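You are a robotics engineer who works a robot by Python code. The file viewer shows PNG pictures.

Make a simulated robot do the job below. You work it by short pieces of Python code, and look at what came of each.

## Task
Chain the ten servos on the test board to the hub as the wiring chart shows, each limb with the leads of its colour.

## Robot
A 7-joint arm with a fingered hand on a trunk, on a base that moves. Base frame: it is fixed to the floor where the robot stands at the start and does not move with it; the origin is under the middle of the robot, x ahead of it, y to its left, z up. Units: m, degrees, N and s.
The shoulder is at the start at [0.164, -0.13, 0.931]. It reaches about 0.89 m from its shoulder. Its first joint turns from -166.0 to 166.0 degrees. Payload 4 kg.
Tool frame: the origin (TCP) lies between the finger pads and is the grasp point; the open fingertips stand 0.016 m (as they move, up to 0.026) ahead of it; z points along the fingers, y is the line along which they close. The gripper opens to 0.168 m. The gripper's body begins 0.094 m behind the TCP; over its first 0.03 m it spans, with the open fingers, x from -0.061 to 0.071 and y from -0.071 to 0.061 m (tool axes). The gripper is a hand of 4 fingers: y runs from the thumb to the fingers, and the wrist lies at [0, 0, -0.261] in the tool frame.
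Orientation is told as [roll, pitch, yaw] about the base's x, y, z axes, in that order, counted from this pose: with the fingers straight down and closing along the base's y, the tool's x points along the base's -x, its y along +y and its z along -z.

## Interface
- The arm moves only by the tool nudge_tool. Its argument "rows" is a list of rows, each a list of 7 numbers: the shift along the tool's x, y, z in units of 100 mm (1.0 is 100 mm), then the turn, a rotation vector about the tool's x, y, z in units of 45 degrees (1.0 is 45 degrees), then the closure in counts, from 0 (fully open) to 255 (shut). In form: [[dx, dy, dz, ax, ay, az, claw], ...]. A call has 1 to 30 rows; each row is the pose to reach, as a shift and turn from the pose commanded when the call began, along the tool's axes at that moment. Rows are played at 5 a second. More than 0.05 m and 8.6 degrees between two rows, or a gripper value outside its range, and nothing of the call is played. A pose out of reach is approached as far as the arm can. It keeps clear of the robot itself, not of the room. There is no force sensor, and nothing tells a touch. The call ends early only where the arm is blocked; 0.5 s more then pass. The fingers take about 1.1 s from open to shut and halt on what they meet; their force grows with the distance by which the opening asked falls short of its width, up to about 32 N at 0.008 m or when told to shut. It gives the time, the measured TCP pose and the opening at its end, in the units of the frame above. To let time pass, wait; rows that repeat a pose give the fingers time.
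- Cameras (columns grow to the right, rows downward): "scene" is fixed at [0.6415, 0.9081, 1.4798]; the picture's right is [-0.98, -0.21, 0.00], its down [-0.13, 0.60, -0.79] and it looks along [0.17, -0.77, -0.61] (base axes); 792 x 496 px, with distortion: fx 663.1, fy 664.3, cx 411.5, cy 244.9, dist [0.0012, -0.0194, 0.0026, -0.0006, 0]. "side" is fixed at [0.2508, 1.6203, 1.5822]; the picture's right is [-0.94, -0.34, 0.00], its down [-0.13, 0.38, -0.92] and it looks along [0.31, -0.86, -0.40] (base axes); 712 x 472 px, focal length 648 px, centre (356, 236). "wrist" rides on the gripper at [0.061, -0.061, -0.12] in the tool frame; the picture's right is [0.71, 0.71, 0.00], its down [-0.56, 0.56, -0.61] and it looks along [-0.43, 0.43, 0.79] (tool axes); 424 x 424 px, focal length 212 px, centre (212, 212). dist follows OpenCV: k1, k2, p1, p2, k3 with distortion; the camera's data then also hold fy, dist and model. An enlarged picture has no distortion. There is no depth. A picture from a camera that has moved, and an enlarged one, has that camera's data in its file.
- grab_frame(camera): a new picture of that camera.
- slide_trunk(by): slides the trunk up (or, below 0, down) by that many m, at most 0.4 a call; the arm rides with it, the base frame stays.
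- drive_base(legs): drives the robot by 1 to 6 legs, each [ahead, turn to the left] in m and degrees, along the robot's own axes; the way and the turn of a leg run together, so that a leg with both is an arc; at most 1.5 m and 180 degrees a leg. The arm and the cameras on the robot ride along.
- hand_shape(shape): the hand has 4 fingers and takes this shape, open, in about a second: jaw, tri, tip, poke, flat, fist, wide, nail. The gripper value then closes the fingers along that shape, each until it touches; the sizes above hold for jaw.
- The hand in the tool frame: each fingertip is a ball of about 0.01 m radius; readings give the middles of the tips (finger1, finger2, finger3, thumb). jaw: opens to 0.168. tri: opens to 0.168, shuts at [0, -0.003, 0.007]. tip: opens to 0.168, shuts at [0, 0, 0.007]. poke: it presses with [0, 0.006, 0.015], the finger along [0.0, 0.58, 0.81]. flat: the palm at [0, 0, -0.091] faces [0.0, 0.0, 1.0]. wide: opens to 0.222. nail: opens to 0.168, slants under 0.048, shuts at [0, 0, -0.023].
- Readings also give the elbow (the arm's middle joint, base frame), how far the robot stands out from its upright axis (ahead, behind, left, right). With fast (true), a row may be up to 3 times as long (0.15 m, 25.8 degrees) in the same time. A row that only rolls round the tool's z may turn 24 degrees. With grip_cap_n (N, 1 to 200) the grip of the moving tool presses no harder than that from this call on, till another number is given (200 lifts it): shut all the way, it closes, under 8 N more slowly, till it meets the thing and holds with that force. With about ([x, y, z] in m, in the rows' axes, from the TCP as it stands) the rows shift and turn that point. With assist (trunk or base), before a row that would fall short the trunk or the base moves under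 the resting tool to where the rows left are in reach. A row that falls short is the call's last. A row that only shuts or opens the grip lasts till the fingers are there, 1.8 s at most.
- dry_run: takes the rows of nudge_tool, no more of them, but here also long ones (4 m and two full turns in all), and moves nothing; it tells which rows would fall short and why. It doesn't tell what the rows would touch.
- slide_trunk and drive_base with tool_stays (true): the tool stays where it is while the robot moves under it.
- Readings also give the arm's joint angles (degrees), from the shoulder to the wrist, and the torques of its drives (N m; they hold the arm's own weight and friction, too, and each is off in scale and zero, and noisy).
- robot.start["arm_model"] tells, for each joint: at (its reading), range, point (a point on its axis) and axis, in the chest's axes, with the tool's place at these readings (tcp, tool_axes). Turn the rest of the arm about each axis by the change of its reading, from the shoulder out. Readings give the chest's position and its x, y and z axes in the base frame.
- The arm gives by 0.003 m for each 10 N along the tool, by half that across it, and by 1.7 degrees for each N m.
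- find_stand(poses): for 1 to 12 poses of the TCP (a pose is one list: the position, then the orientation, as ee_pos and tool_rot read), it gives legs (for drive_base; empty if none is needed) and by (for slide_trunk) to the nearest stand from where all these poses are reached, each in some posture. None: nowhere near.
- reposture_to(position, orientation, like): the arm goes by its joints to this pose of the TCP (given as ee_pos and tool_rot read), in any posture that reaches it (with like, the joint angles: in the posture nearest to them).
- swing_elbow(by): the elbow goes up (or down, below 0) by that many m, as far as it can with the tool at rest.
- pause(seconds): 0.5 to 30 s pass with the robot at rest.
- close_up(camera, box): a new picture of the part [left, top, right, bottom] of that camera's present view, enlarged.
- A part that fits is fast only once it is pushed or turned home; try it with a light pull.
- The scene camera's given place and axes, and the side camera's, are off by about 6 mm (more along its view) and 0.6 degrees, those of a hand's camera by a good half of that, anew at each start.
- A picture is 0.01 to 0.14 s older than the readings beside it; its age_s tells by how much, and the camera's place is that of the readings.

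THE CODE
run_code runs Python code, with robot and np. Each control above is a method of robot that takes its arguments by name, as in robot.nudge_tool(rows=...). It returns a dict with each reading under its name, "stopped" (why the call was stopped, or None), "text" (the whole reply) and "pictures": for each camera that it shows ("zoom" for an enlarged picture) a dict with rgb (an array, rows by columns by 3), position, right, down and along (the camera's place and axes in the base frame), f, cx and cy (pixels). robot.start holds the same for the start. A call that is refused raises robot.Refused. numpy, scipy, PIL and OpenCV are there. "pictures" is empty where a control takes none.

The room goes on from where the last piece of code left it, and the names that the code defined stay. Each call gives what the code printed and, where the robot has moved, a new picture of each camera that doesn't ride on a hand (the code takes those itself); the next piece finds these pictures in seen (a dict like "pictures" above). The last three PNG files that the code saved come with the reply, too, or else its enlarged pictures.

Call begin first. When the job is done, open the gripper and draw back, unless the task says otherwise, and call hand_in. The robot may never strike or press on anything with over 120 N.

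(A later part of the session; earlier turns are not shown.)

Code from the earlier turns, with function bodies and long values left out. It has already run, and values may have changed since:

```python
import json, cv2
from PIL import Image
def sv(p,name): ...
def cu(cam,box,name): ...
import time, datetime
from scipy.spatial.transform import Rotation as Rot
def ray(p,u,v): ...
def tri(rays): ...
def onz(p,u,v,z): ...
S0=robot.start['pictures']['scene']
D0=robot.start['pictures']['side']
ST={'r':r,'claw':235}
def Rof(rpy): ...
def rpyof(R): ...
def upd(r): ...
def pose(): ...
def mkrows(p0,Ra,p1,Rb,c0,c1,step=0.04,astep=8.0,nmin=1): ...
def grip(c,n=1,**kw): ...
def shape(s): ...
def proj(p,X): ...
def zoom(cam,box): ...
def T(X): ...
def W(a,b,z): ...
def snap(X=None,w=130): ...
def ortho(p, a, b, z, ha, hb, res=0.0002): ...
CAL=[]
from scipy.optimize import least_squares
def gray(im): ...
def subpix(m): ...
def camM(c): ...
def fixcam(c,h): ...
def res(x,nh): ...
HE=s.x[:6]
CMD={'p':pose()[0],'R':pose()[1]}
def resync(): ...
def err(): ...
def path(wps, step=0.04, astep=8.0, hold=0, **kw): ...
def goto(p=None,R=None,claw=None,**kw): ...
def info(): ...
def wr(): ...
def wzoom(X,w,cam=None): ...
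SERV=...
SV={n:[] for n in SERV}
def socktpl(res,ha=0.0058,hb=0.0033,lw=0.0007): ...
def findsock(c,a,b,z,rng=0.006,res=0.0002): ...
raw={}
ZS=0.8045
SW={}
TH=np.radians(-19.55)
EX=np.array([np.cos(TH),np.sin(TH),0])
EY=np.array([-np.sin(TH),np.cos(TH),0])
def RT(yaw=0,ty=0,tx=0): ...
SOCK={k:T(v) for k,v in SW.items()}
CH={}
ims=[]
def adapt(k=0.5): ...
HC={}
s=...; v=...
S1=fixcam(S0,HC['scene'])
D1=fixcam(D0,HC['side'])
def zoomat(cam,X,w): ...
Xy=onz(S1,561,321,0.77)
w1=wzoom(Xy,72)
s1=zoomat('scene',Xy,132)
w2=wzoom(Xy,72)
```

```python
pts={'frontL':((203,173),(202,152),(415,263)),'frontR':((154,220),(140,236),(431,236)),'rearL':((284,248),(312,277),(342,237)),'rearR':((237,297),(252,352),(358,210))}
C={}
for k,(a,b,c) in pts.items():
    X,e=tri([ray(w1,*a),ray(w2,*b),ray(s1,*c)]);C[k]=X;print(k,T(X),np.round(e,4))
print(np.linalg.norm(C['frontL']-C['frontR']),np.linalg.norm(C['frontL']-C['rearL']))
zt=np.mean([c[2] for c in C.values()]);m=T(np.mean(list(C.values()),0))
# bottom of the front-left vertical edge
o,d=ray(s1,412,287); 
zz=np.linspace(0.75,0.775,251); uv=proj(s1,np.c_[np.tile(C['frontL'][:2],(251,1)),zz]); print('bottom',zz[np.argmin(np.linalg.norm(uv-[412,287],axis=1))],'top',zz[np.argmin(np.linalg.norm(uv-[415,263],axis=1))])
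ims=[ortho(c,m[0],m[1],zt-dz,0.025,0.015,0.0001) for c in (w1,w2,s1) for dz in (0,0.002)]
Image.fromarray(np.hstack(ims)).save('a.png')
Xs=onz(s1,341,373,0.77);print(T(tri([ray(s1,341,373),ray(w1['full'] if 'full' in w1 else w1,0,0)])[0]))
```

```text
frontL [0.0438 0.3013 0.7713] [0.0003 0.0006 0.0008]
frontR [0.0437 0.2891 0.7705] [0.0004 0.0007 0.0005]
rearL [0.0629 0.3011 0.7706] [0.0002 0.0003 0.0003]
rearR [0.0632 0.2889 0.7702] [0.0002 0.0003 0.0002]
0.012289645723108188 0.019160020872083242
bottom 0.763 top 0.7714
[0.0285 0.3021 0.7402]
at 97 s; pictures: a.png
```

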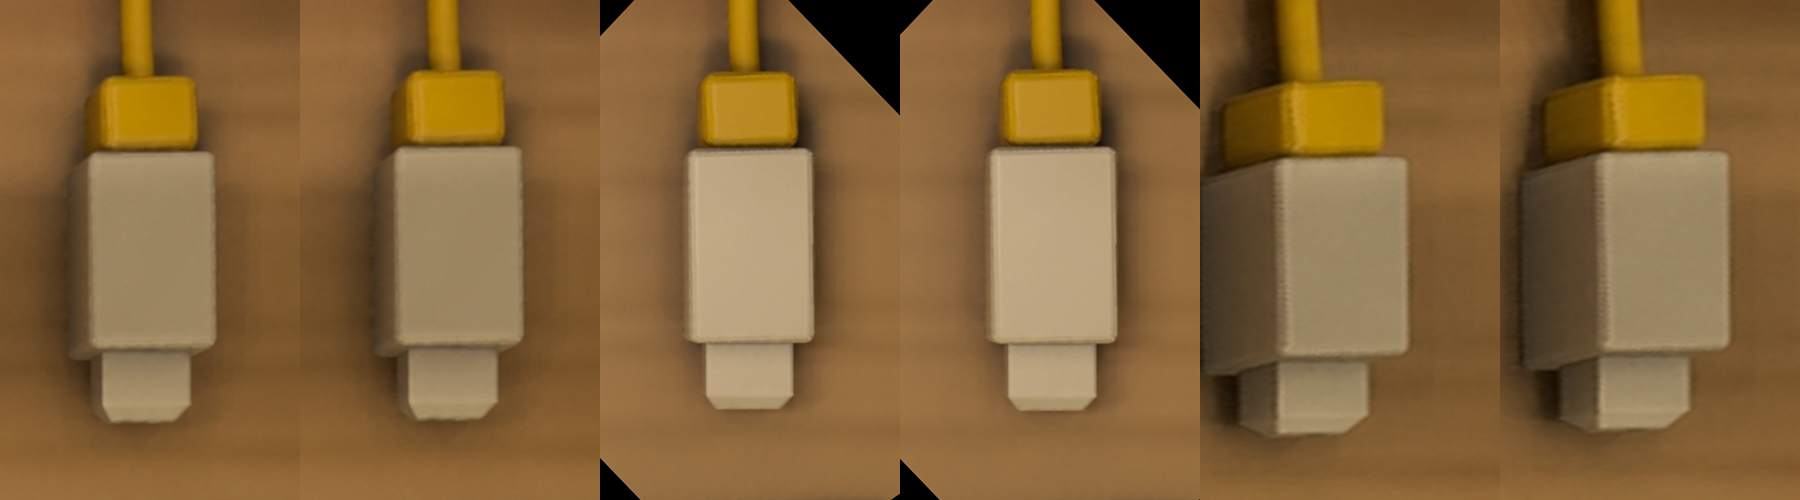

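```python
from scipy.ndimage import map_coordinates
ZT=0.762
# plug frame: origin at centre of body's front face; z toward the nose, y width, x thickness
PB=[(-0.0195,0.0,0.00635,0.00435),(0.0,0.0058,0.0044,0.0023),(-0.027,-0.0195,0.0049,0.00375)]
def _edges():
    E=[]
    def add(p,q,n1,n2,part):
        L=np.linalg.norm(np.subtract(q,p));n=max(2,int(L/0.0009))
        for t in (np.arange(n)+1)/(n+1): E.append(np.r_[np.add(p,np.subtract(q,p)*t),np.subtract(q,p)/L,n1,n2,part])
    for k,(z0,z1,w,t) in enumerate(PB):
        c=0.00015 if k!=1 else 0
        for sx in(-1,1):
            for sy in(-1,1): add((sx*(t-c),sy*(w-c),z0),(sx*(t-c),sy*(w-c),z1),(sx,0,0),(0,sy,0),k)
        for z,sz in ((z0,-1),(z1,1)):
            if k==1 and sz==-1 or k==2 and sz==1: continue
            ww,tt,zz=w-c,t-c,z-sz*c
            if k==1: ww,tt,zz=w-0.0011,t-0.0011,0.007
            for s_ in(-1,1):
                add((s_*tt,-ww,zz),(s_*tt,ww,zz),(s_,0,0) if k!=1 else (s_*.7,0,.7),(0,0,sz),k)
                add((-tt,s_*ww,zz),(tt,s_*ww,zz),(0,s_,0) if k!=1 else (0,s_*.7,.7),(0,0,sz),k)
    return np.array(E)
PE=_edges()
def visible(c,p,R):
    o=R.T@(np.array(c['position'])-p); D=o-PE[:,:3]; D/=np.linalg.norm(D,axis=1)[:,None]
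    f1=(D*PE[:,6:9]).sum(1);f2=(D*PE[:,9:12]).sum(1)
    vis=(f1>0.0)|(f2>0.0); sil=(f1>0)^(f2>0)
    vis&=sil|((f1>0.2)&(f2>0.2))
    for k,(z0,z1,w,t) in enumerate(PB):
        lo=np.array([-t,-w,z0]);hi=np.array([t,w,z1])
        with np.errstate(all='ignore'):
            t0=(lo-PE[:,:3])/D;t1=(hi-PE[:,:3])/D
        tn=np.minimum(t0,t1).max(1);tf=np.maximum(t0,t1).min(1)
        vis&=~((tn<tf)&(tf>0.0002)&(PE[:,12]!=k))
    return vis,sil
def fingermask(im):
    f=cv2.GaussianBlur(im,(0,0),1).astype(np.float32);r,g,b=f[...,0],f[...,1],f[...,2]
    m=(b>0.88*r)&(g>0.72*b)&(g<1.25*b)&(r>0.35*b)&(g>r*0.98)&(b>22)
    return cv2.morphologyEx(m.astype(np.uint8),cv2.MORPH_OPEN,np.ones((5,5),np.uint8))
def feats(c):
    if '_F' not in c:
        f=c['rgb'].astype(np.float32)
        c['_F']=np.log(f+25); c['_M']=cv2.dilate(fingermask(c['rgb']),np.ones((3,3),np.uint8))
    return c['_F'],c['_M']
def applyd(p,R,x): return p+R@x[:3],R@Rot.from_rotvec(x[3:]).as_matrix()
def fitplug(cams,p,R,sig,ranges=(0.003,0.002,0.0012,0.0008,0.0006),piv=np.array([0,0,-0.01]),shift=0.0):
    # sig: prior sd in plug axes (3 shifts of the point piv, 3 turns); shift: sd of a free image shift for the cams after the first
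    sig=np.array(sig,float); x=np.zeros(6+2*(len(cams)-1))
    def PR(x):
        R2=R@Rot.from_rotvec(x[3:6]).as_matrix(); return p+R@piv+R@x[:3]-R2@piv,R2
    sc=[c['f']/((p-c['position'])@c['along']) for c in cams]
    def off(x,i): return np.zeros(2) if i==0 or shift==0 else x[4+2*i:6+2*i]*sc[i]
    for rg in ranges:
        p2,R2=PR(x);M=[]
        for i,c in enumerate(cams):
            F,mask=feats(c);vis,sil=visible(c,p2,R2);E=PE[vis]
            X=p2+E[:,:3]@R2.T;uv=proj(c,X)+off(x,i);tt=proj(c,X+E[:,3:6]@R2.T*0.001)+off(x,i)-uv
            ok=np.linalg.norm(tt,axis=1)>0.25*sc[i]*0.001;tt/=np.linalg.norm(tt,axis=1)[:,None];nn=np.c_[-tt[:,1],tt[:,0]]
            ds=np.arange(-rg-0.0003,rg+0.00031,0.0001)*sc[i]
            prof=0
            for dt in (-0.0003,0,0.0003):
                Q=uv[:,None]+nn[:,None]*ds[None,:,None]+tt[:,None]*dt*sc[i]-0.5
                prof=prof+np.stack([map_coordinates(F[...,k],[Q[...,1],Q[...,0]],order=1,mode='nearest') for k in range(3)],-1)/3
            g=np.linalg.norm(prof[:,4:]-prof[:,:-4],axis=2);dd=ds[2:-2]
            j=np.argmax(np.minimum(g,0.3+0.3*g)*np.exp(-0.5*(dd/(rg*sc[i]))**2),1);gm=g[np.arange(len(j)),j]
            j=np.clip(j,1,len(dd)-2);ar=np.arange(len(j))
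            for _ in range(3): j=np.clip(j+(g[ar,j+1]>g[ar,j])*1-((g[ar,j-1]>g[ar,j])&(g[ar,j-1]>g[ar,j+1]))*1,1,len(dd)-2)
            tgt=uv+nn*dd[j][:,None]
            H,Wd=mask.shape;inside=(uv[:,0]>2)&(uv[:,0]<Wd-3)&(uv[:,1]>2)&(uv[:,1]<H-3)
            mm=lambda U: mask[np.clip(U[:,1].astype(int),0,H-1),np.clip(U[:,0].astype(int),0,Wd-1)]>0
            ok&=inside&(gm>0.08)&~(mm(uv+nn*0.0012*sc[i])&mm(uv-nn*0.0012*sc[i]))
            wgt=np.minimum(gm/0.3,1)*np.where(sil[vis],1,0.6)
            M.append((E[ok,:3],tgt[ok],nn[ok],wgt[ok]))
        def f(x):
            p2,R2=PR(x);r=[]
            for i,(c,(P,tg,nn,w)) in enumerate(zip(cams,M)):
                e=((proj(c,p2+P@R2.T)+off(x,i)-tg)*nn).sum(1)/sc[i] if len(P) else np.zeros(0)
                k=max(rg*0.3,0.00022); r.append(w*np.sign(e)*k*np.sqrt(np.log1p((e/k)**2))/0.0005)
            return np.r_[np.concatenate(r),x[:6]/sig,x[6:]/max(shift,1e-6)]
        s=least_squares(f,x,x_scale=np.r_[[0.001]*3,[0.05]*3,[0.001]*(len(x)-6)],max_nfev=15);x=s.x
    p2,R2=PR(x);q=[]
    for i,(c,(P,tg,nn,w)) in enumerate(zip(cams,M)):
        e=((proj(c,p2+P@R2.T)+off(x,i)-tg)*nn).sum(1)/sc[i] if len(P) else np.zeros(0); q.append(int((np.abs(e)<0.00025).sum()))
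    return p2,R2,q,x
def overlay(c,p,R,half=0.03,size=400,socks=(),marks=()):
    sc=c['f']/((p-c['position'])@c['along']);u,v=proj(c,p+R@[0,0,-0.008])[0];k=size/(2*half*sc)
    A=np.array([[k,0,size/2-k*u+0.5*k-0.5],[0,k,size/2-k*v+0.5*k-0.5]])
    im=cv2.warpAffine(c['rgb'],A,(size,size),flags=cv2.INTER_CUBIC)
    im=(255*(im/255.)**0.8).astype(np.uint8)
    tf=lambda X:(proj(c,X)-[u,v])*k+size/2-0.5
    vis,sil=visible(c,p,R)
    for a,b in tf(p+PE[vis,:3]@R.T): cv2.circle(im,(int(round(a)),int(round(b))),1,(255,0,255),-1)
    for s_ in socks:
        for a,b in tf(np.array([SW[s_]+i*0.0055*EX+j*0.003*EY for i in(-1,1) for j in(-1,1)])): cv2.circle(im,(int(round(a)),int(round(b))),2,(0,255,255),-1)
    for X in marks:
        a,b=tf(np.array(X))[0]; cv2.drawMarker(im,(int(a),int(b)),(0,255,0),cv2.MARKER_CROSS,9,1)
    return im
def show(ims,name='a.png',n=4):
    ims=list(ims)
    while len(ims)>n and len(ims)%n: ims.append(np.zeros_like(ims[0]))
    Image.fromarray(np.vstack([np.hstack(ims[i:i+n]) for i in range(0,len(ims),n)])).save(name)
def lying(a,b,hd,zs=ZT):
    # body centre (a,b); heading of the nose in degrees from EX toward EY
    z=np.cos(np.radians(hd))*EX+np.sin(np.radians(hd))*EY;x=np.array([0,0,1.]);R=np.c_[x,np.cross(z,x),z]
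    return W(a,b,zs+0.00435)+z*0.00975,R
def pdesc(p,R):
    z=R[:,2];y=R[:,1]
    return 'centre %s heading %.1f down %.1f widthaxis az %.1f el %.1f'%(T(p-z*0.00975),np.degrees(np.arctan2(z@EY,z@EX)),np.degrees(np.arcsin(-z[2])),np.degrees(np.arctan2(y@EY,y@EX)),np.degrees(np.arcsin(y[2])))
p,R=lying(0.054,0.296,178)
t0=time.time();p,R,q,x=fitplug([w2,w1,s1],p,R,[0.003]*3+[0.2]*3,shift=0.001);print(pdesc(p,R),q,x,time.time()-t0)
show([overlay(c,p,R,0.022) for c in (w2,w1,s1)])
print(T(onz(S1,478,204,ZT+0.005)),T(onz(S1,619,246,ZT+0.005)))
```

```text
centre [0.0539 0.2945 0.7656] heading 179.9 down -1.0 widthaxis az 90.0 el -4.6 [107, 146, 121] [-0.0007 -0.0015  0.      0.0346  0.0169  0.0798 -0.0002 -0.      0.0005  0.0004] 0.27257728576660156
[0.3058 0.0717 0.767 ] [0.0324 0.0615 0.767 ]
at 97 s; pictures: a.png
```

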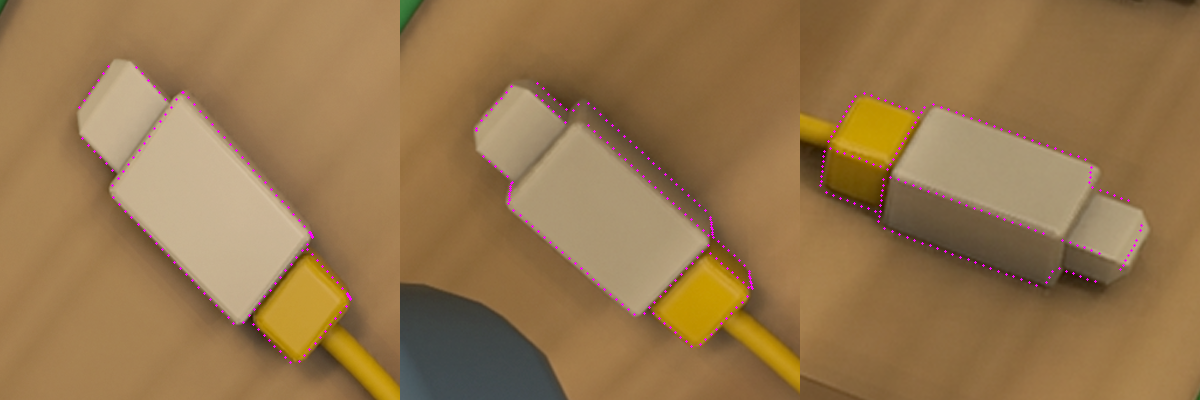

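```python
def settle(p,R=None,tol=0.0012,n=2,**kw):
    goto(p,R,hold=1,**kw)
    for i in range(n):
        if np.linalg.norm(err()[:3])<tol*1000: break
        adapt(0.7); goto(p,R,hold=1,**kw)
    return ST['r']
def findlying(a,b,hd,zs=ZT,cams=None,rng=0.008,arng=12):
    p,R=lying(a,b,hd,zs)
    if cams is None: cams=[wzoom(p-R[:,2]*0.01,80)]
    best=None
    for da in np.arange(-rng,rng+1e-6,0.004):
        for db in np.arange(-rng,rng+1e-6,0.004):
            p,R=lying(a+da,b+db,hd,zs)
            o=fitplug(cams[:1],p,R,[0.0003,0.005,0.005,np.radians(arng),0.005,0.005],ranges=(0.003,0.002,0.001))
            if best is None or o[2][0]>best[2][0]: best=o
    p,R,q,x=fitplug(cams,best[0],best[1],[0.001,0.003,0.003,0.1,0.01,0.01],ranges=(0.001,0.0007,0.0006),shift=0.001)
    return p,R,q,cams
goto(W(0.2,0.15,0.90),RT(-45),claw=205)
settle(W(0.306,0.072,0.815),RT(-90));info()
t0=time.time()
p,R,q,cams=findlying(0.306,0.072,0);print(pdesc(p,R),q,time.time()-t0)
show([overlay(c,p,R) for c in cams]); sv(wr(),'b.png')
```

```text
t 100.7 T [0.3051 0.072  0.8155] err [-0.9 -0.   0.5  0.   0.1 -0.2] w 0.0325 q [53.4, -38.4, 49.7, 81.1, 0.0, 49.1, 74.9]
centre [0.3059 0.0717 0.7662] heading 1.7 down 0.0 widthaxis az -88.3 el 0.2 [143] 2.7991857528686523
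at 101 s; pictures: scene, side, a.png, b.png
```

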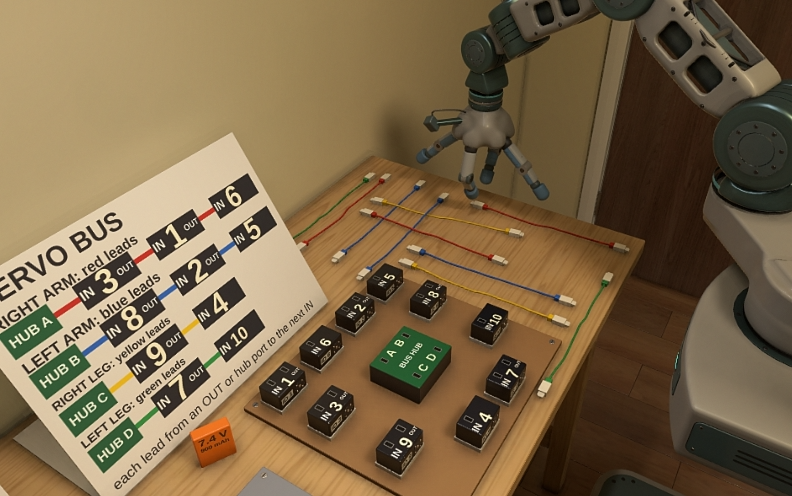

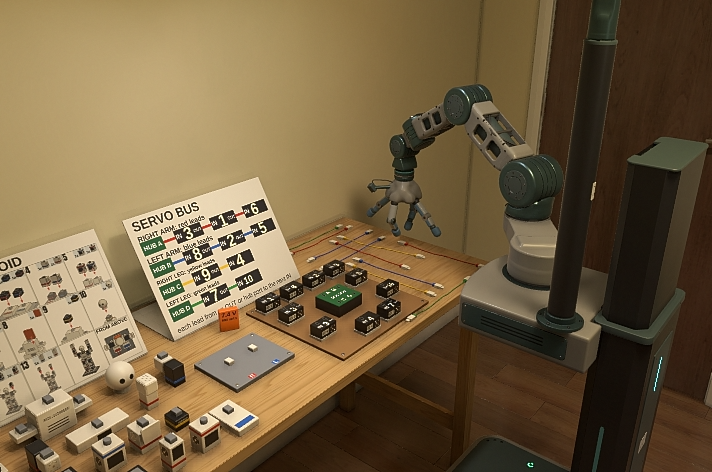

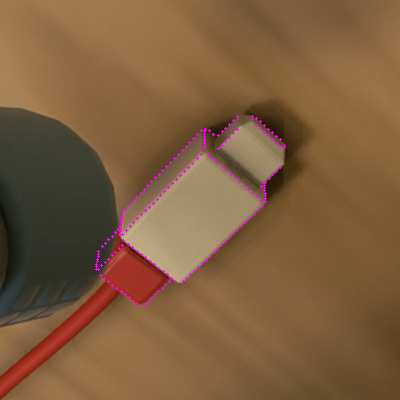

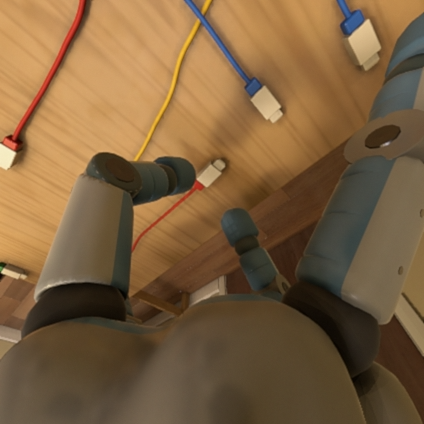

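```python
PL=(p,R)
G=p-R[:,2]*0.013; Rg=RT(1.7-90)
settle(np.r_[G[:2],0.79],Rg,claw=218);info()
for z in [0.783,0.781,0.780,0.779,0.778]:
    r=goto(np.r_[G[:2],z],hold=1);print(z,np.round(err(),1),r['fingertips'][1],r['fingertips'][3],r['joint torques'][2:4])
ims=[zoomat('scene',G,100)['rgb'][37:461,184:608],wzoom(G,80)['rgb']]
r=grip(255,3,grip_cap_n=5);print(r['grip_width'],r['fingertips']);info()
ims+=[zoomat('scene',G,100)['rgb'][37:461,184:608],wzoom(G,80)['rgb']]
show(ims,n=4)
```

```text
t 102.7 T [0.3024 0.0735 0.7891] err [-0.3  1.9 -0.9 -0.  -0.1 -0. ] w 0.0238 q [53.4, -38.3, 52.5, 81.8, 0.0, 45.6, 73.4]
0.783 [-0.1  1.  -0.2 -0.   0.  -0. ] [-0.0003, 0.0219, 0.0066] [-0.0005, -0.0218, 0.007] [-18.82, -4.31]
0.781 [ 0.1 -0.9  0.1 -0.   0.  -0. ] [-0.0003, 0.0219, 0.0066] [-0.0005, -0.0218, 0.007] [-18.7, -4.73]
0.78 [ 0.9  0.7 -0.5 -0.   0.  -0. ] [-0.0003, 0.0219, 0.0066] [-0.0005, -0.0218, 0.007] [-19.1, -4.28]
0.779 [ 0.8  0.8  0.1 -0.   0.  -0. ] [-0.0003, 0.0219, 0.0066] [-0.0005, -0.0218, 0.007] [-18.85, -4.69]
0.778 [ 0.   0.8 -0.4 -0.   0.  -0. ] [-0.0003, 0.0219, 0.0066] [-0.0005, -0.0218, 0.007] [-19.01, -4.45]
0.0089 [[0.1078, -0.0006, 0.0], [-0.0002, 0.0137, 0.0066], [-0.1083, -0.0002, 0.0001], [-0.0006, -0.0128, 0.0065]]
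t 107.2 T [0.3028 0.0726 0.7776] err [ 0.1  1.1 -0.4 -0.   0.  -0. ] w 0.0089 q [53.1, -37.9, 54.2, 81.4, 0.0, 44.3, 73.3]
at 107 s; pictures: scene, side, a.png
```

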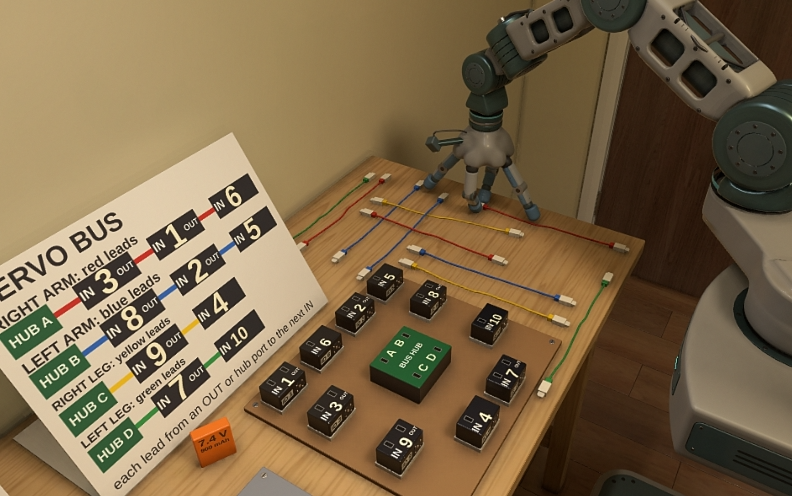

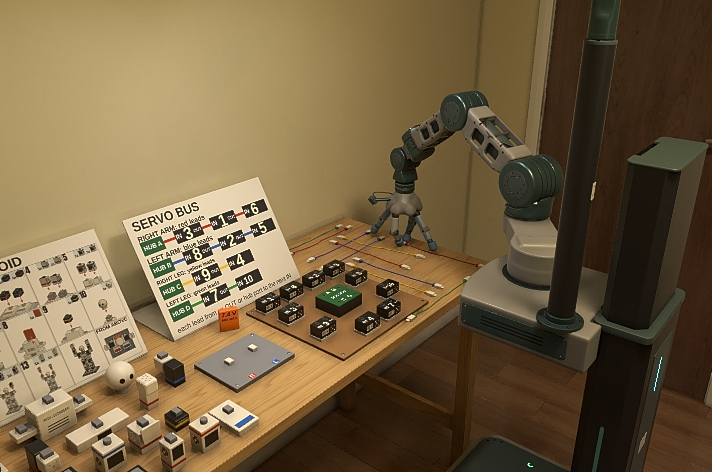

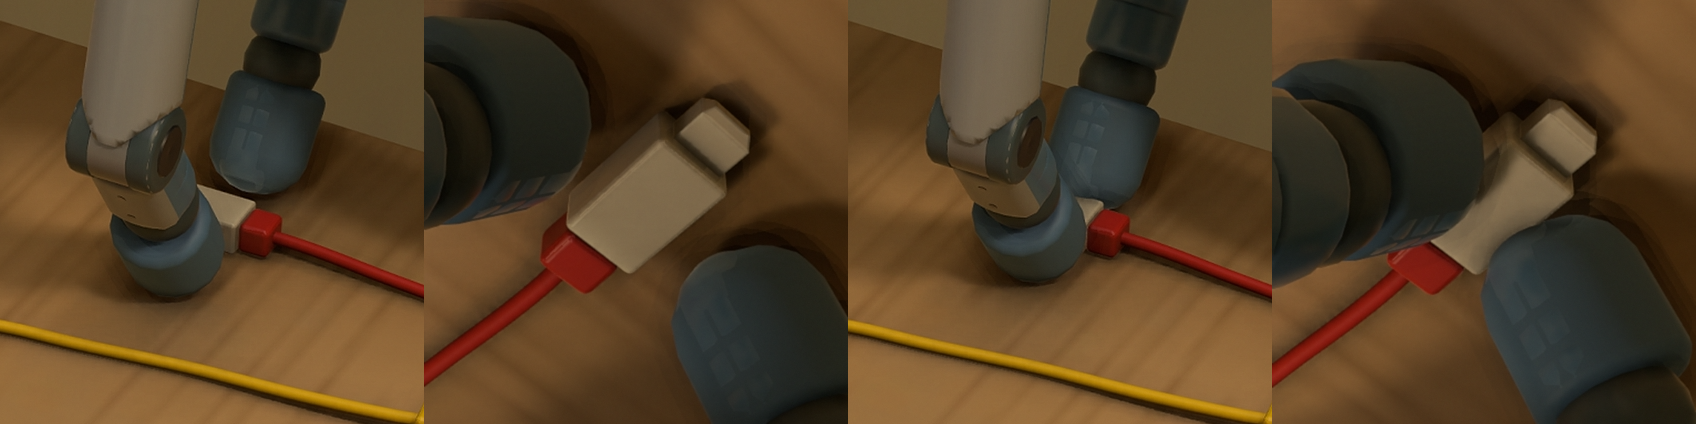

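```python
r=goto(CMD['p']+[0,0,0.016],step=0.008,hold=2);print(r['grip_width'],r['fingertips']);info()
G2=G+[0,0,0.016]
ims=[zoomat('scene',G2,100)['rgb'][37:461,184:608],wzoom(G2,80)['rgb'],cv2.resize(zoomat('side',G2,70)['rgb'][24:448,144:568],(424,424))]
show(ims,n=4)
```

```text
0.0089 [[0.1111, 0.0002, -0.002], [-0.0002, 0.0137, 0.0066], [-0.1113, -0.0006, -0.0019], [-0.0006, -0.0128, 0.0065]]
t 108.1 T [0.3016 0.0716 0.7939] err [-1.1  0.  -0.1 -0.   0.  -0. ] w 0.0089 q [53.8, -38.8, 51.4, 81.8, 0.0, 46.8, 73.5]
at 108 s; pictures: scene, side, a.png
```

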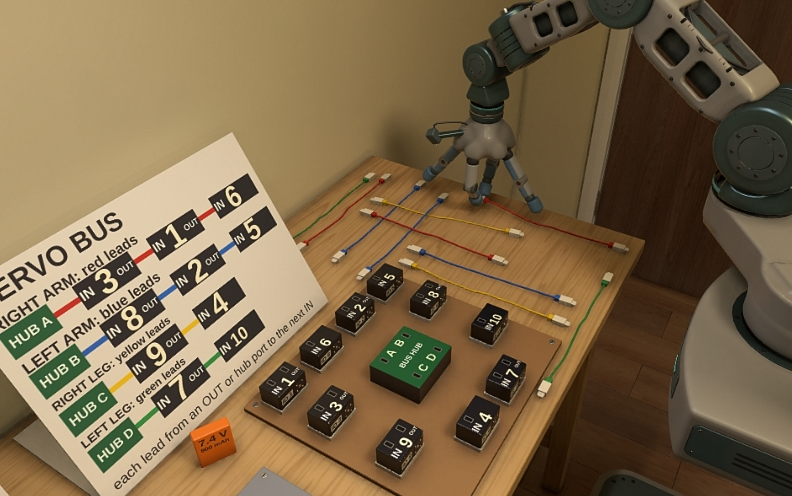

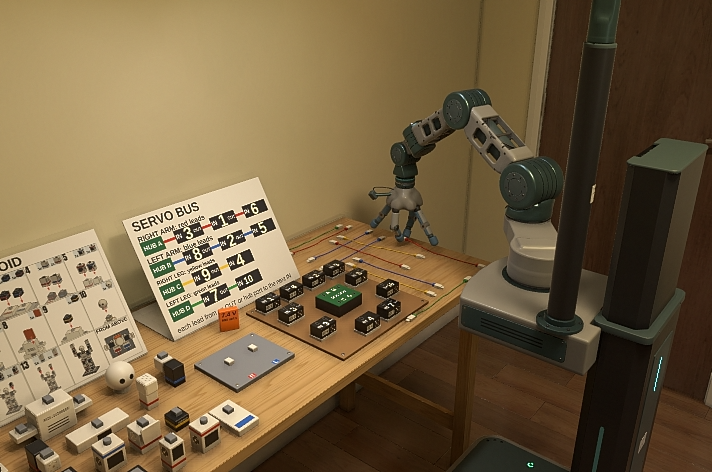

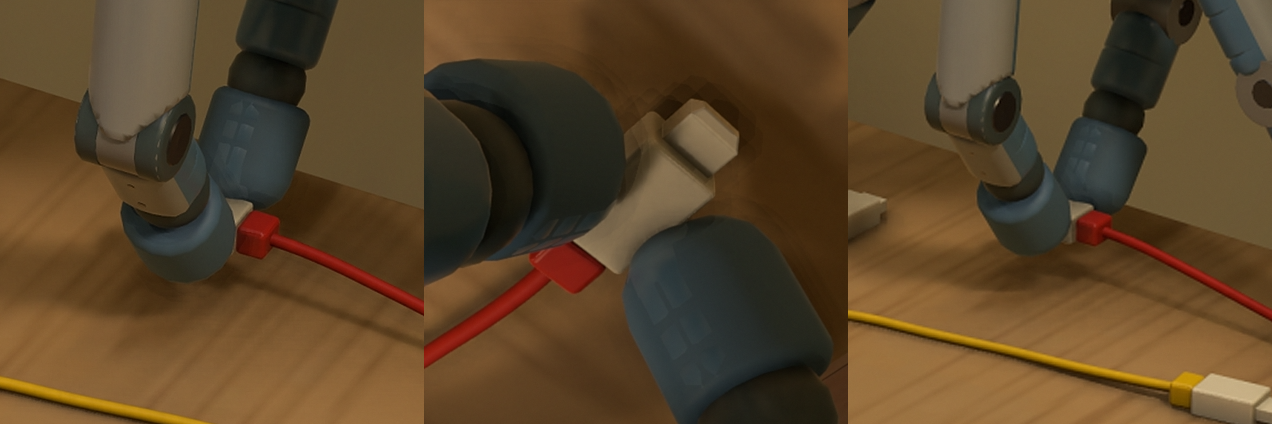

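```python
r=goto(CMD['p']+[0,0,0.07]-0.03*EX,step=0.015,hold=2);print(r['grip_width'],r['fingertips']);info()
def inhand(): 
    c=wr(); return c
sv(zoomat('scene',W(0.18,0.07,0.80),260),'a.png')
G2=pose()[0]-[0,0,0.01]
ims=[zoomat('scene',G2,100)['rgb'][37:461,184:608],wzoom(G2,80)['rgb']]
show(ims,'b.png')
```

```text
0.0088 [[0.1111, 0.0002, -0.002], [-0.0002, 0.0137, 0.0066], [-0.1113, -0.0006, -0.0019], [-0.0006, -0.0128, 0.0065]]
t 109.9 T [0.273  0.0715 0.8644] err [ 0.3 -0.1  0.4 -0.   0.  -0. ] w 0.0088 q [56.6, -41.4, 37.8, 90.3, 0.0, 51.8, 73.3]
at 110 s; pictures: scene, side, a.png, b.png
```

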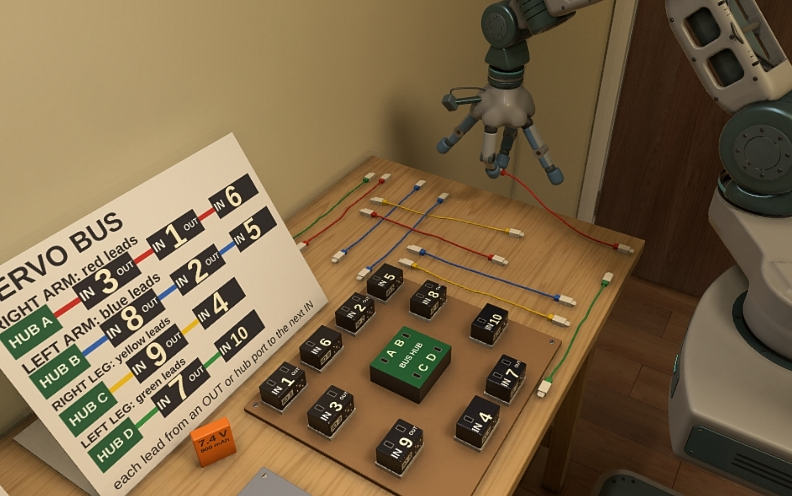

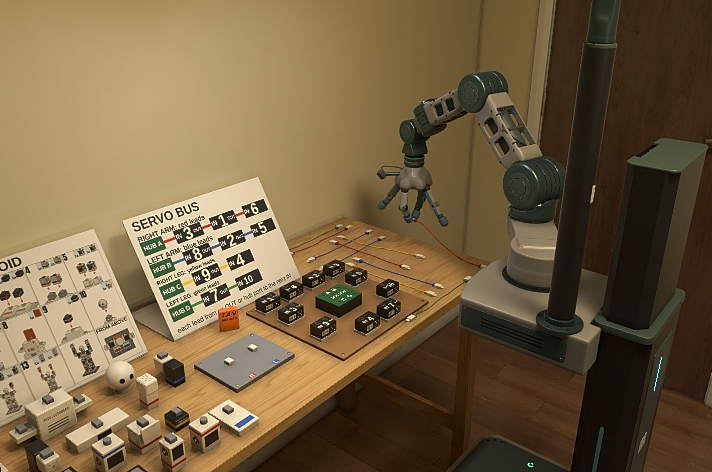

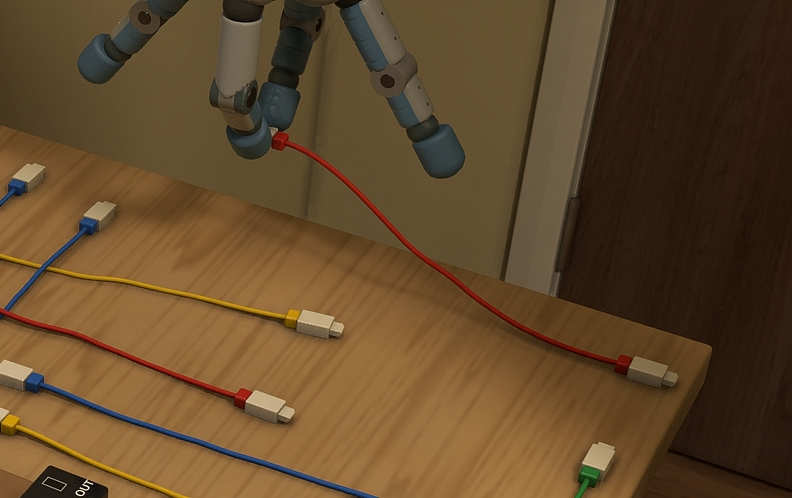

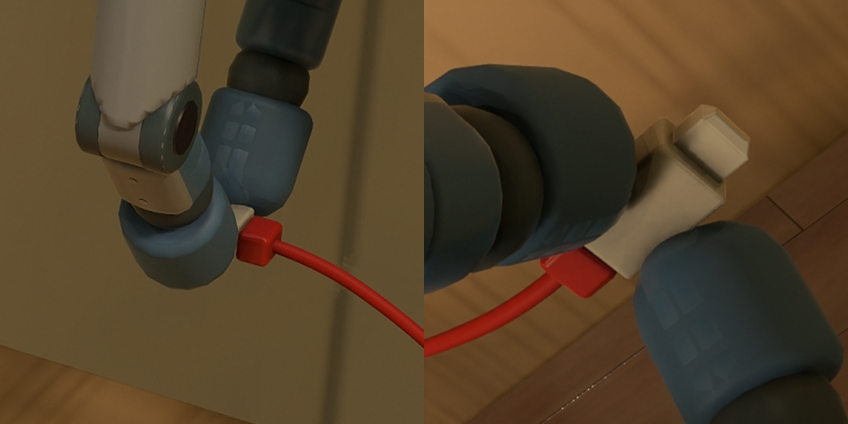

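```python
path([(np.r_[G[:2],0.795],None,None),(np.r_[G[:2],0.7785],None,None)],step=0.015,hold=1)
grip(220,2)
for z in [0.777,0.776,0.775,0.774]:
    r=goto(np.r_[G[:2],z],hold=1);print(z,np.round(err(),1),r['fingertips'][1],r['fingertips'][3],r['joint torques'][2:4])
    if err()[2]>1.5: break
ims=[zoomat('scene',G,100)['rgb'][37:461,184:608],wzoom(G,80)['rgb']]
show(ims)
```

```text
0.777 [-0.8 -1.4  0.6 -0.   0.  -0. ] [0.0003, 0.0213, 0.0069] [-0.0002, -0.0211, 0.0066] [-18.02, -4.2]
0.776 [-0.8 -1.4  1.4 -0.1  0.  -0. ] [0.0003, 0.0213, 0.0069] [-0.0002, -0.0211, 0.0066] [-16.57, -3.64]
0.775 [-0.8 -1.3  2.3 -0.   0.  -0. ] [0.0003, 0.0213, 0.0069] [-0.0002, -0.0211, 0.0066] [-15.95, -3.38]
at 115 s; pictures: scene, side, a.png
```

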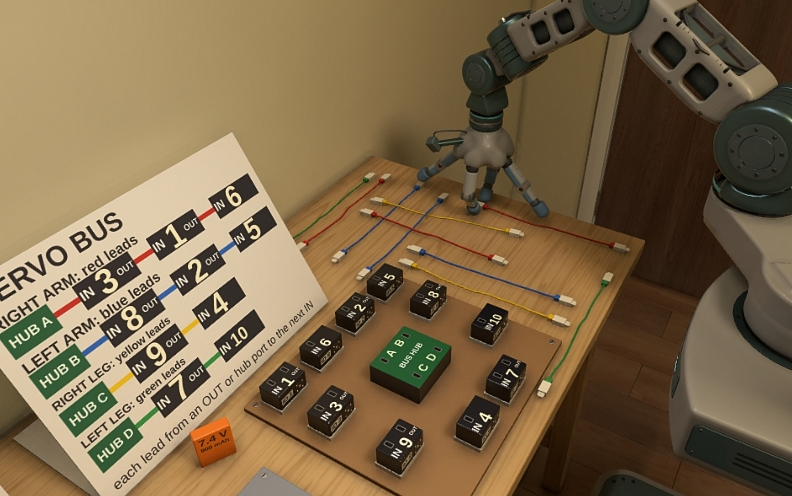

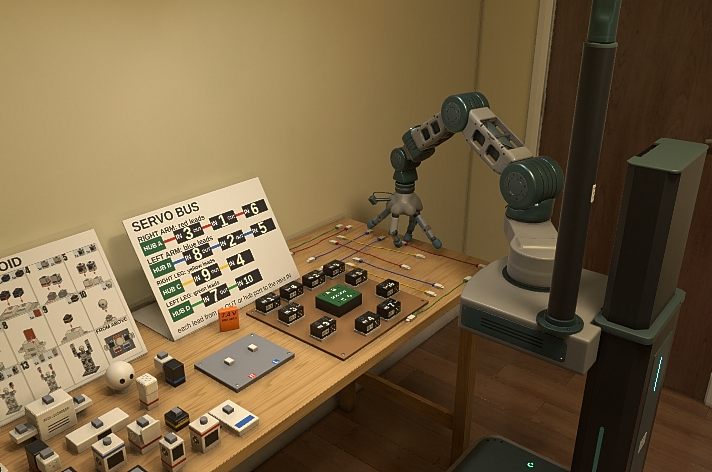

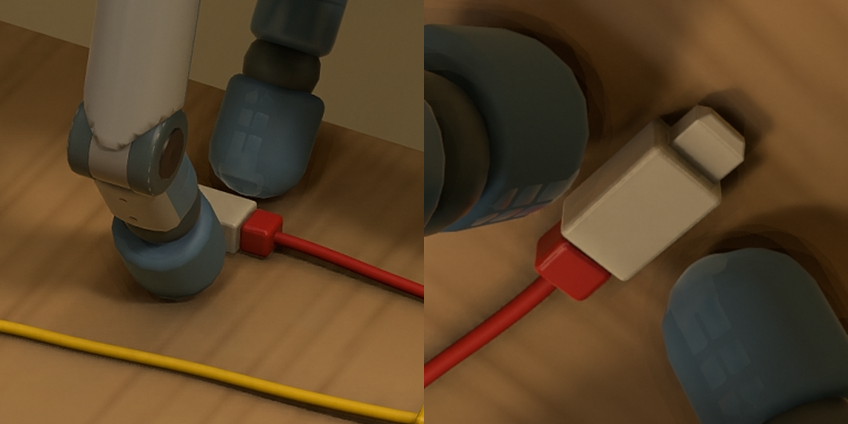

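```python
def tips(): 
    r=ST['r'];t=np.array(r['fingertips'])*1000; return 'w %.1f side x %.0f z %.1f | f2 %s th %s'%(r['grip_width']*1000,t[0,0],t[0,2],t[1],t[3])
goto(np.r_[G[:2],0.7778],hold=1)
for c in [238,243,248,255]:
    grip(c,3,grip_cap_n=5);print(c,tips())
goto(CMD['p']+[0,0,0.016],step=0.008);
goto(CMD['p']+[0,0,0.07]-0.02*EX,step=0.015,hold=2);print(tips())
def held0(th,s=0.013,off=0.004):
    # plug pose in the tool frame: pivot angle th (0 lying, 90 upright), nose along +x when lying
    t=np.radians(th);z=np.array([np.cos(t),0,np.sin(t)]);x=np.array([np.sin(t),0,-np.cos(t)]);R=np.c_[x,np.cross(z,x),z]
    return np.array([0,0,0.007])+z*s-x*off,R
MT=np.array([[0.7071,-0.5577,-0.4347],[0.7071,0.5577,0.4347],[0,-0.6148,0.7887]])
c=robot.grab_frame(camera='wrist')['pictures']['wrist']; p_,R_=pose(); print(R_.T@camM(c),R_.T@(c['position']-p_))
ims=[]
for cap in [5,2,1]:
    grip(255,5,grip_cap_n=cap);upd(robot.pause(seconds=2));print(cap,tips())
    G2=pose()[0]-[0,0,0.01]
    ims+=[zoomat('scene',G2,100)['rgb'][37:461,184:608],wzoom(G2,80)['rgb']]
show([cv2.resize(i,(300,300),interpolation=cv2.INTER_AREA) for i in ims[::2]+ims[1::2]],n=3)
```

```text
238 w 14.0 side x 115 z -5.3 | f2 [-0.2 13.6  4.8] th [  0.2 -13.8   5.4]
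243 w 14.0 side x 101 z 1.9 | f2 [-0.2 13.6  4.8] th [  0.2 -13.8   5.4]
248 w 14.0 side x 101 z 1.9 | f2 [-0.2 13.6  4.8] th [  0.2 -13.8   5.4]
255 w 14.0 side x 101 z 1.9 | f2 [-0.2 13.6  4.8] th [  0.2 -13.8   5.4]
w 0.0 side x 102 z 2.6 | f2 [-0.2  7.   7. ] th [ 0.1 -7.8  7.5]
[[ 0.7068 -0.5586 -0.4339]
 [ 0.7073  0.5587  0.4331]
 [ 0.0004 -0.613   0.7901]] [ 0.0619 -0.0615 -0.1192]
5 w 0.0 side x 102 z 2.0 | f2 [-0.2  7.   7. ] th [ 0.1 -7.8  7.5]
2 w 0.0 side x 120 z -7.6 | f2 [-0.2  7.   7. ] th [ 0.1 -7.8  7.5]
1 w 0.0 side x 121 z -9.5 | f2 [0.8 7.4 6.6] th [ 0.1 -7.8  7.5]
at 133 s; pictures: scene, side, a.png
```

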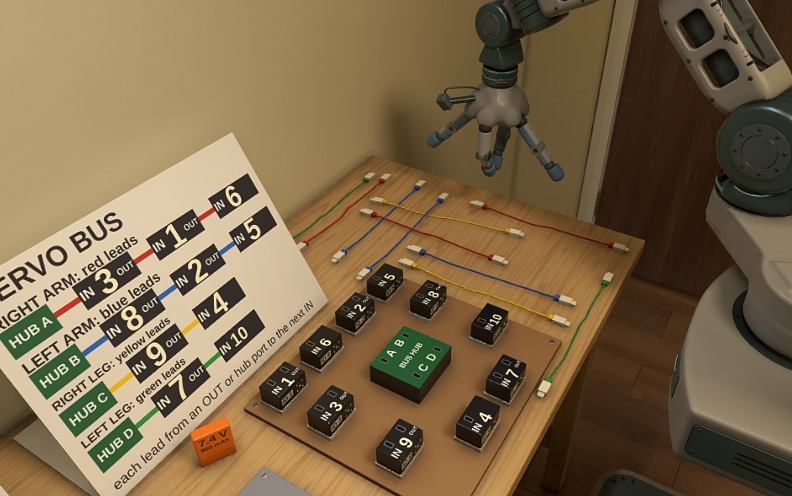

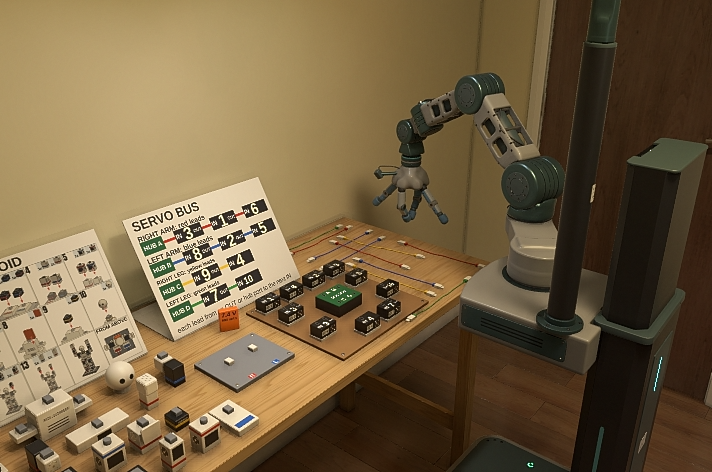

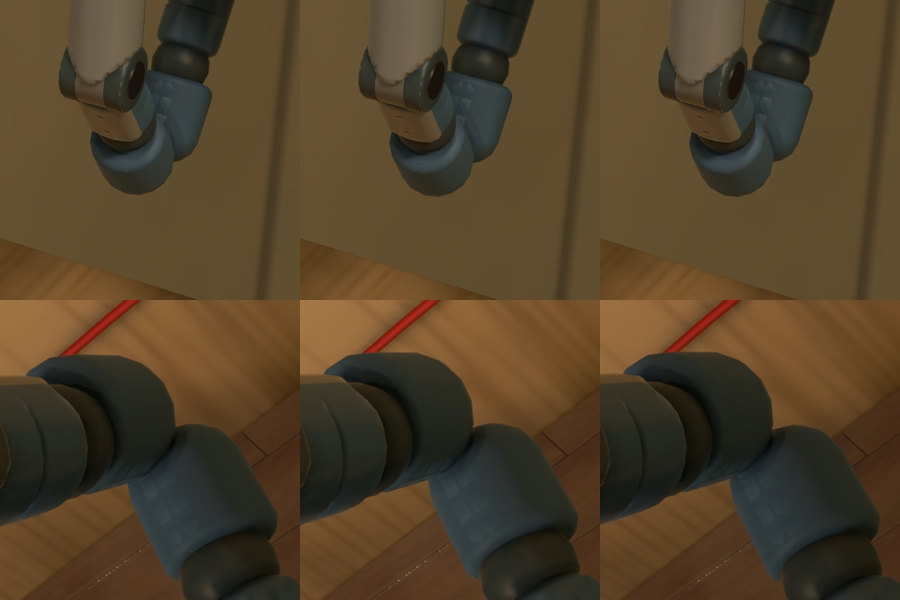

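```python
for cap in [200,10,5,3,2]:
    grip(220,3,grip_cap_n=cap);print('cap',cap,'open',tips())
    for c in [230,236,240,245,255]:
        grip(c,1);print('  ',c,ST['r']['time'],tips())
    upd(robot.pause(seconds=2));print('   rest',tips())
```

```text
cap 200 open w 23.0 side x 124 z -12.3 | f2 [ 0.  21.4  6.1] th [ -0.4 -20.4   6.4]
   230 135.2 w 16.7 side x 123 z -11.5 | f2 [ 0.4 13.2  4.1] th [  0.1 -15.1   4.4]
   236 136.3 w 14.5 side x 119 z -7.8 | f2 [0.2 7.8 1. ] th [ 0.5 -9.6  3.1]
   240 137.1 w 12.0 side x 120 z -8.5 | f2 [0.  6.2 2.7] th [-0.2 -8.7  3.4]
   245 142.2 w 12.1 side x 98 z 4.7 | f2 [-0.7  5.4  1. ] th [ 0.1 -7.8  1.6]
   255 143.4 w 0.2 side x 121 z -9.9 | f2 [0.3 6.3 5.8] th [-0.3 -7.   6.4]
   rest w 0.2 side x 109 z -0.2 | f2 [0.7 5.3 6. ] th [ 0.1 -5.7  5.3]
cap 10 open w 22.5 side x 124 z -13.2 | f2 [ 0.2 20.3  6.8] th [ -0.1 -20.9   7.2]
   230 147.9 w 18.5 side x 123 z -11.7 | f2 [ 0.5 14.4  4.8] th [  0.6 -16.1   5.5]
   236 148.8 w 11.2 side x 123 z -12.8 | f2 [-0.2 15.7  6.8] th [  0.4 -16.    6.8]
   240 149.3 w 9.5 side x 123 z -12.8 | f2 [-0.3 14.9  7.5] th [  0.2 -14.9   6.2]
   245 150.0 w 8.0 side x 123 z -11.3 | f2 [-0.1  7.2  4.3] th [ 0.  -9.   4.1]
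   255 151.0 w 0.0 side x 120 z -8.3 | f2 [-0.7  6.8  6.2] th [-0.3 -6.   6.2]
   rest w 0.0 side x 102 z 3.8 | f2 [-0.7  6.8  6.2] th [-0.3 -6.   6.2]
cap 5 open w 23.0 side x 124 z -11.4 | f2 [ 0.5 21.8  6.9] th [ -0.2 -20.7   6.6]
   230 155.7 w 18.1 side x 121 z -9.5 | f2 [ 0.6 13.1  4.6] th [  0.2 -16.4   4.8]
   236 156.4 w 15.1 side x 120 z -9.7 | f2 [-0.6 11.   3.7] th [  0.3 -12.2   4.3]
   240 157.6 w 12.9 side x 120 z -9.7 | f2 [ 0.2 11.   5.7] th [  0.2 -13.    5.1]
   245 158.5 w 10.2 side x 120 z -9.7 | f2 [0.6 8.6 4.3] th [ -0.7 -10.5   4.8]
   255 159.5 w 0.0 side x 121 z -10.0 | f2 [-0.3  7.5  6.5] th [ 0.2 -8.5  6.4]
   rest w 0.0 side x 103 z 2.0 | f2 [-0.3  7.5  6.5] th [ 0.2 -8.5  6.4]
cap 3 open w 21.8 side x 124 z -12.3 | f2 [-0.5 20.6  6.9] th [ -0.5 -21.2   7. ]
   230 164.8 w 17.2 side x 118 z -8.4 | f2 [ 0.2 15.2  4.7] th [ -1.  -16.1   7. ]
   236 165.5 w 13.8 side x 120 z -9.4 | f2 [-1.1 12.8  4.9] th [ -1.  -14.2   5.8]
   240 166.3 w 9.4 side x 124 z -11.6 | f2 [ 0.1 13.9  5.8] th [  0.4 -13.5   7.5]
   245 167.0 w 9.7 side x 120 z -9.0 | f2 [-0.1 10.5  5.2] th [  0.1 -10.5   5.2]
   255 168.0 w 0.0 side x 123 z -12.3 | f2 [-0.3  9.2  7.5] th [-0.2 -6.7  6. ]
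   rest w 0.0 side x 112 z -3.1 | f2 [-0.8  8.3  6.9] th [-0.1 -7.   6.7]
cap 2 open w 24.2 side x 124 z -12.7 | f2 [-0.4 20.7  6.1] th [  0.4 -21.3   6.4]
   230 176.5 w 20.9 side x 116 z -5.8 | f2 [ 0.  16.9  4.5] th [ -0.1 -18.    7.2]
   236 178.7 w 12.6 side x 122 z -11.3 | f2 [ 0.  14.1  5.8] th [  0.3 -14.8   6.7]
   240 179.4 w 12.7 side x 121 z -9.9 | f2 [ 0.2 13.3  4.6] th [  0.  -13.8   6.6]
   245 181.0 w 9.8 side x 120 z -8.3 | f2 [ 0.  10.5  5.5] th [ -0.5 -12.9   6.3]
   255 181.9 w 0.0 side x 122 z -10.7 | f2 [0.6 8.4 7. ] th [-0.1 -8.2  6.1]
   rest w 0.0 side x 120 z -8.2 | f2 [0.4 7.9 7.6] th [-0.1 -6.9  6.2]
at 184 s; pictures: scene, side
```

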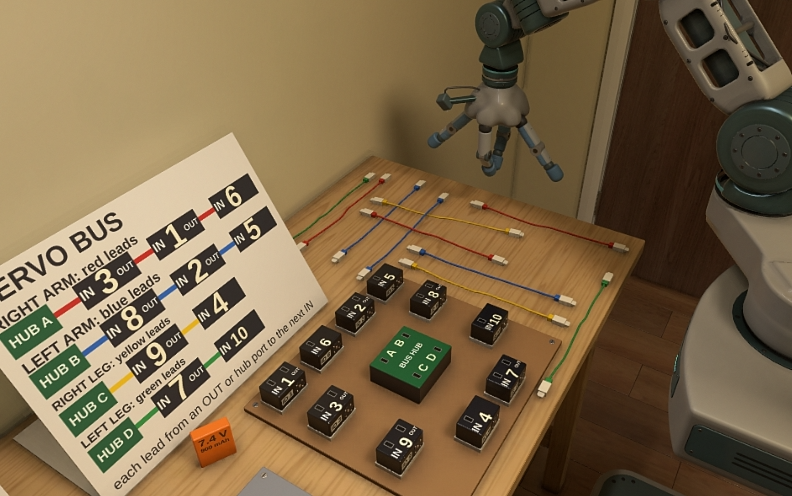

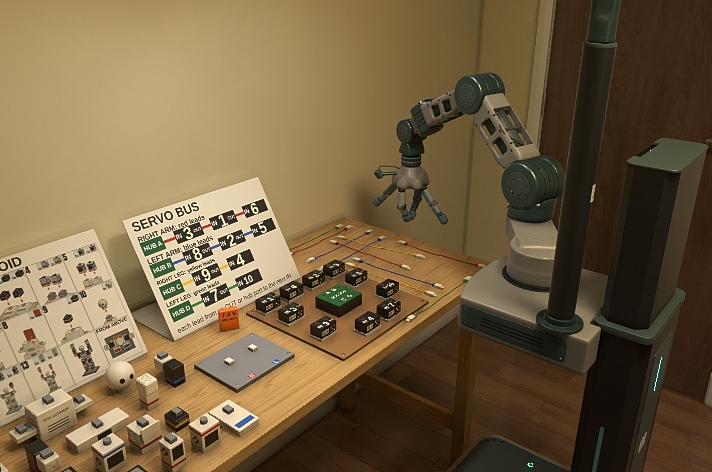

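```python
RC=np.array([[0.7071,-0.5577,-0.4347],[0.7071,0.5577,0.4347],[0,-0.6148,0.7887]]);U,_,Vt=np.linalg.svd(RC);RC=U@Vt
def toolof(c):
    # tool pose that goes with a corrected wrist picture
    M=camM(c)@Rot.from_rotvec(HE[3:]).as_matrix().T; pos=c['position']-M@HE[:3]
    Rt=M@RC.T; return pos-Rt@np.array([0.0615,-0.0615,-0.1197]),Rt
def heldpics(scene=True,w=85):
    p,R=pose();X=p+R@[0.004,0,0.014]
    cs=[wzoom(X,w)]
    if scene: cs.append(zoomat('scene',X,110))
    return cs
def fitheld(cs,ths,ss=(0.013,),offs=(0.005,)):
    pt,Rt=toolof(cs[0]);best=None
    for th in ths:
        for s_ in ss:
            for of in offs:
                p,R=held0(th,s_,of);o=fitplug(cs,pt+Rt@p,Rt@R,[0.003,0.001,0.003,0.1,0.25,0.1],ranges=(0.003,0.002,0.001,0.0007),shift=0.001)
                if best is None or sum(o[2])>sum(best[2]): best=o
    p,R,q,x=fitplug(cs,best[0],best[1],[0.003,0.002,0.003,0.2,0.25,0.2],ranges=(0.001,0.0007,0.0006),shift=0.001)
    pl,Rl=Rt.T@(p-pt),Rt.T@R
    d=Rl.T@(np.array([0,0,0.005])-pl)
    print('held: pivot %.1f side-lean %.1f twist %.1f | pinch at s=%.1f off=%.1f y=%.1f'%(np.degrees(np.arctan2(Rl[2,2],Rl[0,2])),np.degrees(np.arcsin(Rl[1,2])),np.degrees(np.arcsin(Rl[1,0])),-d[2]*1000,d[0]*1000,d[1]*1000),q)
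    HELD['p'],HELD['R']=pl,Rl
    return p,R
HELD={}
def pinch(p,R,zs=ZT,s=0.013,cap=5,flip=False,opening=218,clear=0.0160):
    z=R[:,2];hd=np.degrees(np.arctan2(z@EY,z@EX));G=p-z*s
    yw=hd-90+(180 if flip else 0)
    Rg=RT(yw)
    settle(np.r_[G[:2],zs+0.028],Rg,claw=opening,tol=0.001,grip_cap_n=cap)
    goto(np.r_[G[:2],zs+clear],step=0.006,hold=1);e=err()
    grip(255,3,grip_cap_n=cap);print('pinch',np.round(e,1),tips())
    goto(CMD['p']+[0,0,0.016],step=0.008,hold=1);print('lifted',tips())
    return ST['r']['grip_width']>0.004
settle(W(0.300,0.072,0.812),RT(-90),claw=205,grip_cap_n=5)
p,R,q,cams=findlying(0.305,0.072,2,rng=0.004);print(pdesc(p,R),q)
ims=[overlay(cams[0],p,R)]
if pinch(p,R):
    cs=heldpics();p,R=fitheld(cs,[0]);ims+=[overlay(c,p,R) for c in cs]
    goto(CMD['p']+[0,0,0.03]-0.005*EX,step=0.015,hold=2)
    for cap in [3,2,1]:
        grip(255,5,grip_cap_n=cap);upd(robot.pause(seconds=2));print(cap,tips())
        cs=heldpics();p,R=fitheld(cs,[0,-20]);ims+=[overlay(c,p,R) for c in cs[:1]]
show(ims,n=3)
```

```text
centre [0.3066 0.0712 0.7664] heading 0.6 down 0.0 widthaxis az -89.4 el 0.2 [152]
pinch [ 0.1  1.  -1.3  0.1 -0.1 -0.2] w 10.0 side x 122 z -10.0 | f2 [ 0.5 14.   5.9] th [ -0.2 -12.9   7. ]
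lifted w 9.4 side x 107 z -0.3 | f2 [ 0.5 14.   5.9] th [ -0.2 -12.9   7. ]
held: pivot 1.9 side-lean 2.2 twist 1.1 | pinch at s=12.9 off=8.0 y=-0.3 [106, 55]
3 w 8.3 side x 111 z -1.8 | f2 [-0.2 13.6  6.6] th [ -0.3 -13.5   7.8]
held: pivot 0.1 side-lean 1.3 twist 0.6 | pinch at s=12.3 off=9.3 y=-0.8 [108, 54]
2 w 8.4 side x 119 z -8.0 | f2 [-0.4 15.6  6.9] th [ -0.3 -13.5   7.8]
held: pivot -0.5 side-lean 1.4 twist 1.5 | pinch at s=12.2 off=9.6 y=-1.1 [104, 58]
1 w 8.9 side x 121 z -9.8 | f2 [-0.1 13.9  6.9] th [ -0.2 -13.6   7.3]
held: pivot -0.6 side-lean 1.3 twist -2.7 | pinch at s=12.0 off=10.0 y=-0.1 [112, 55]
at 203 s; pictures: scene, side, a.png
```

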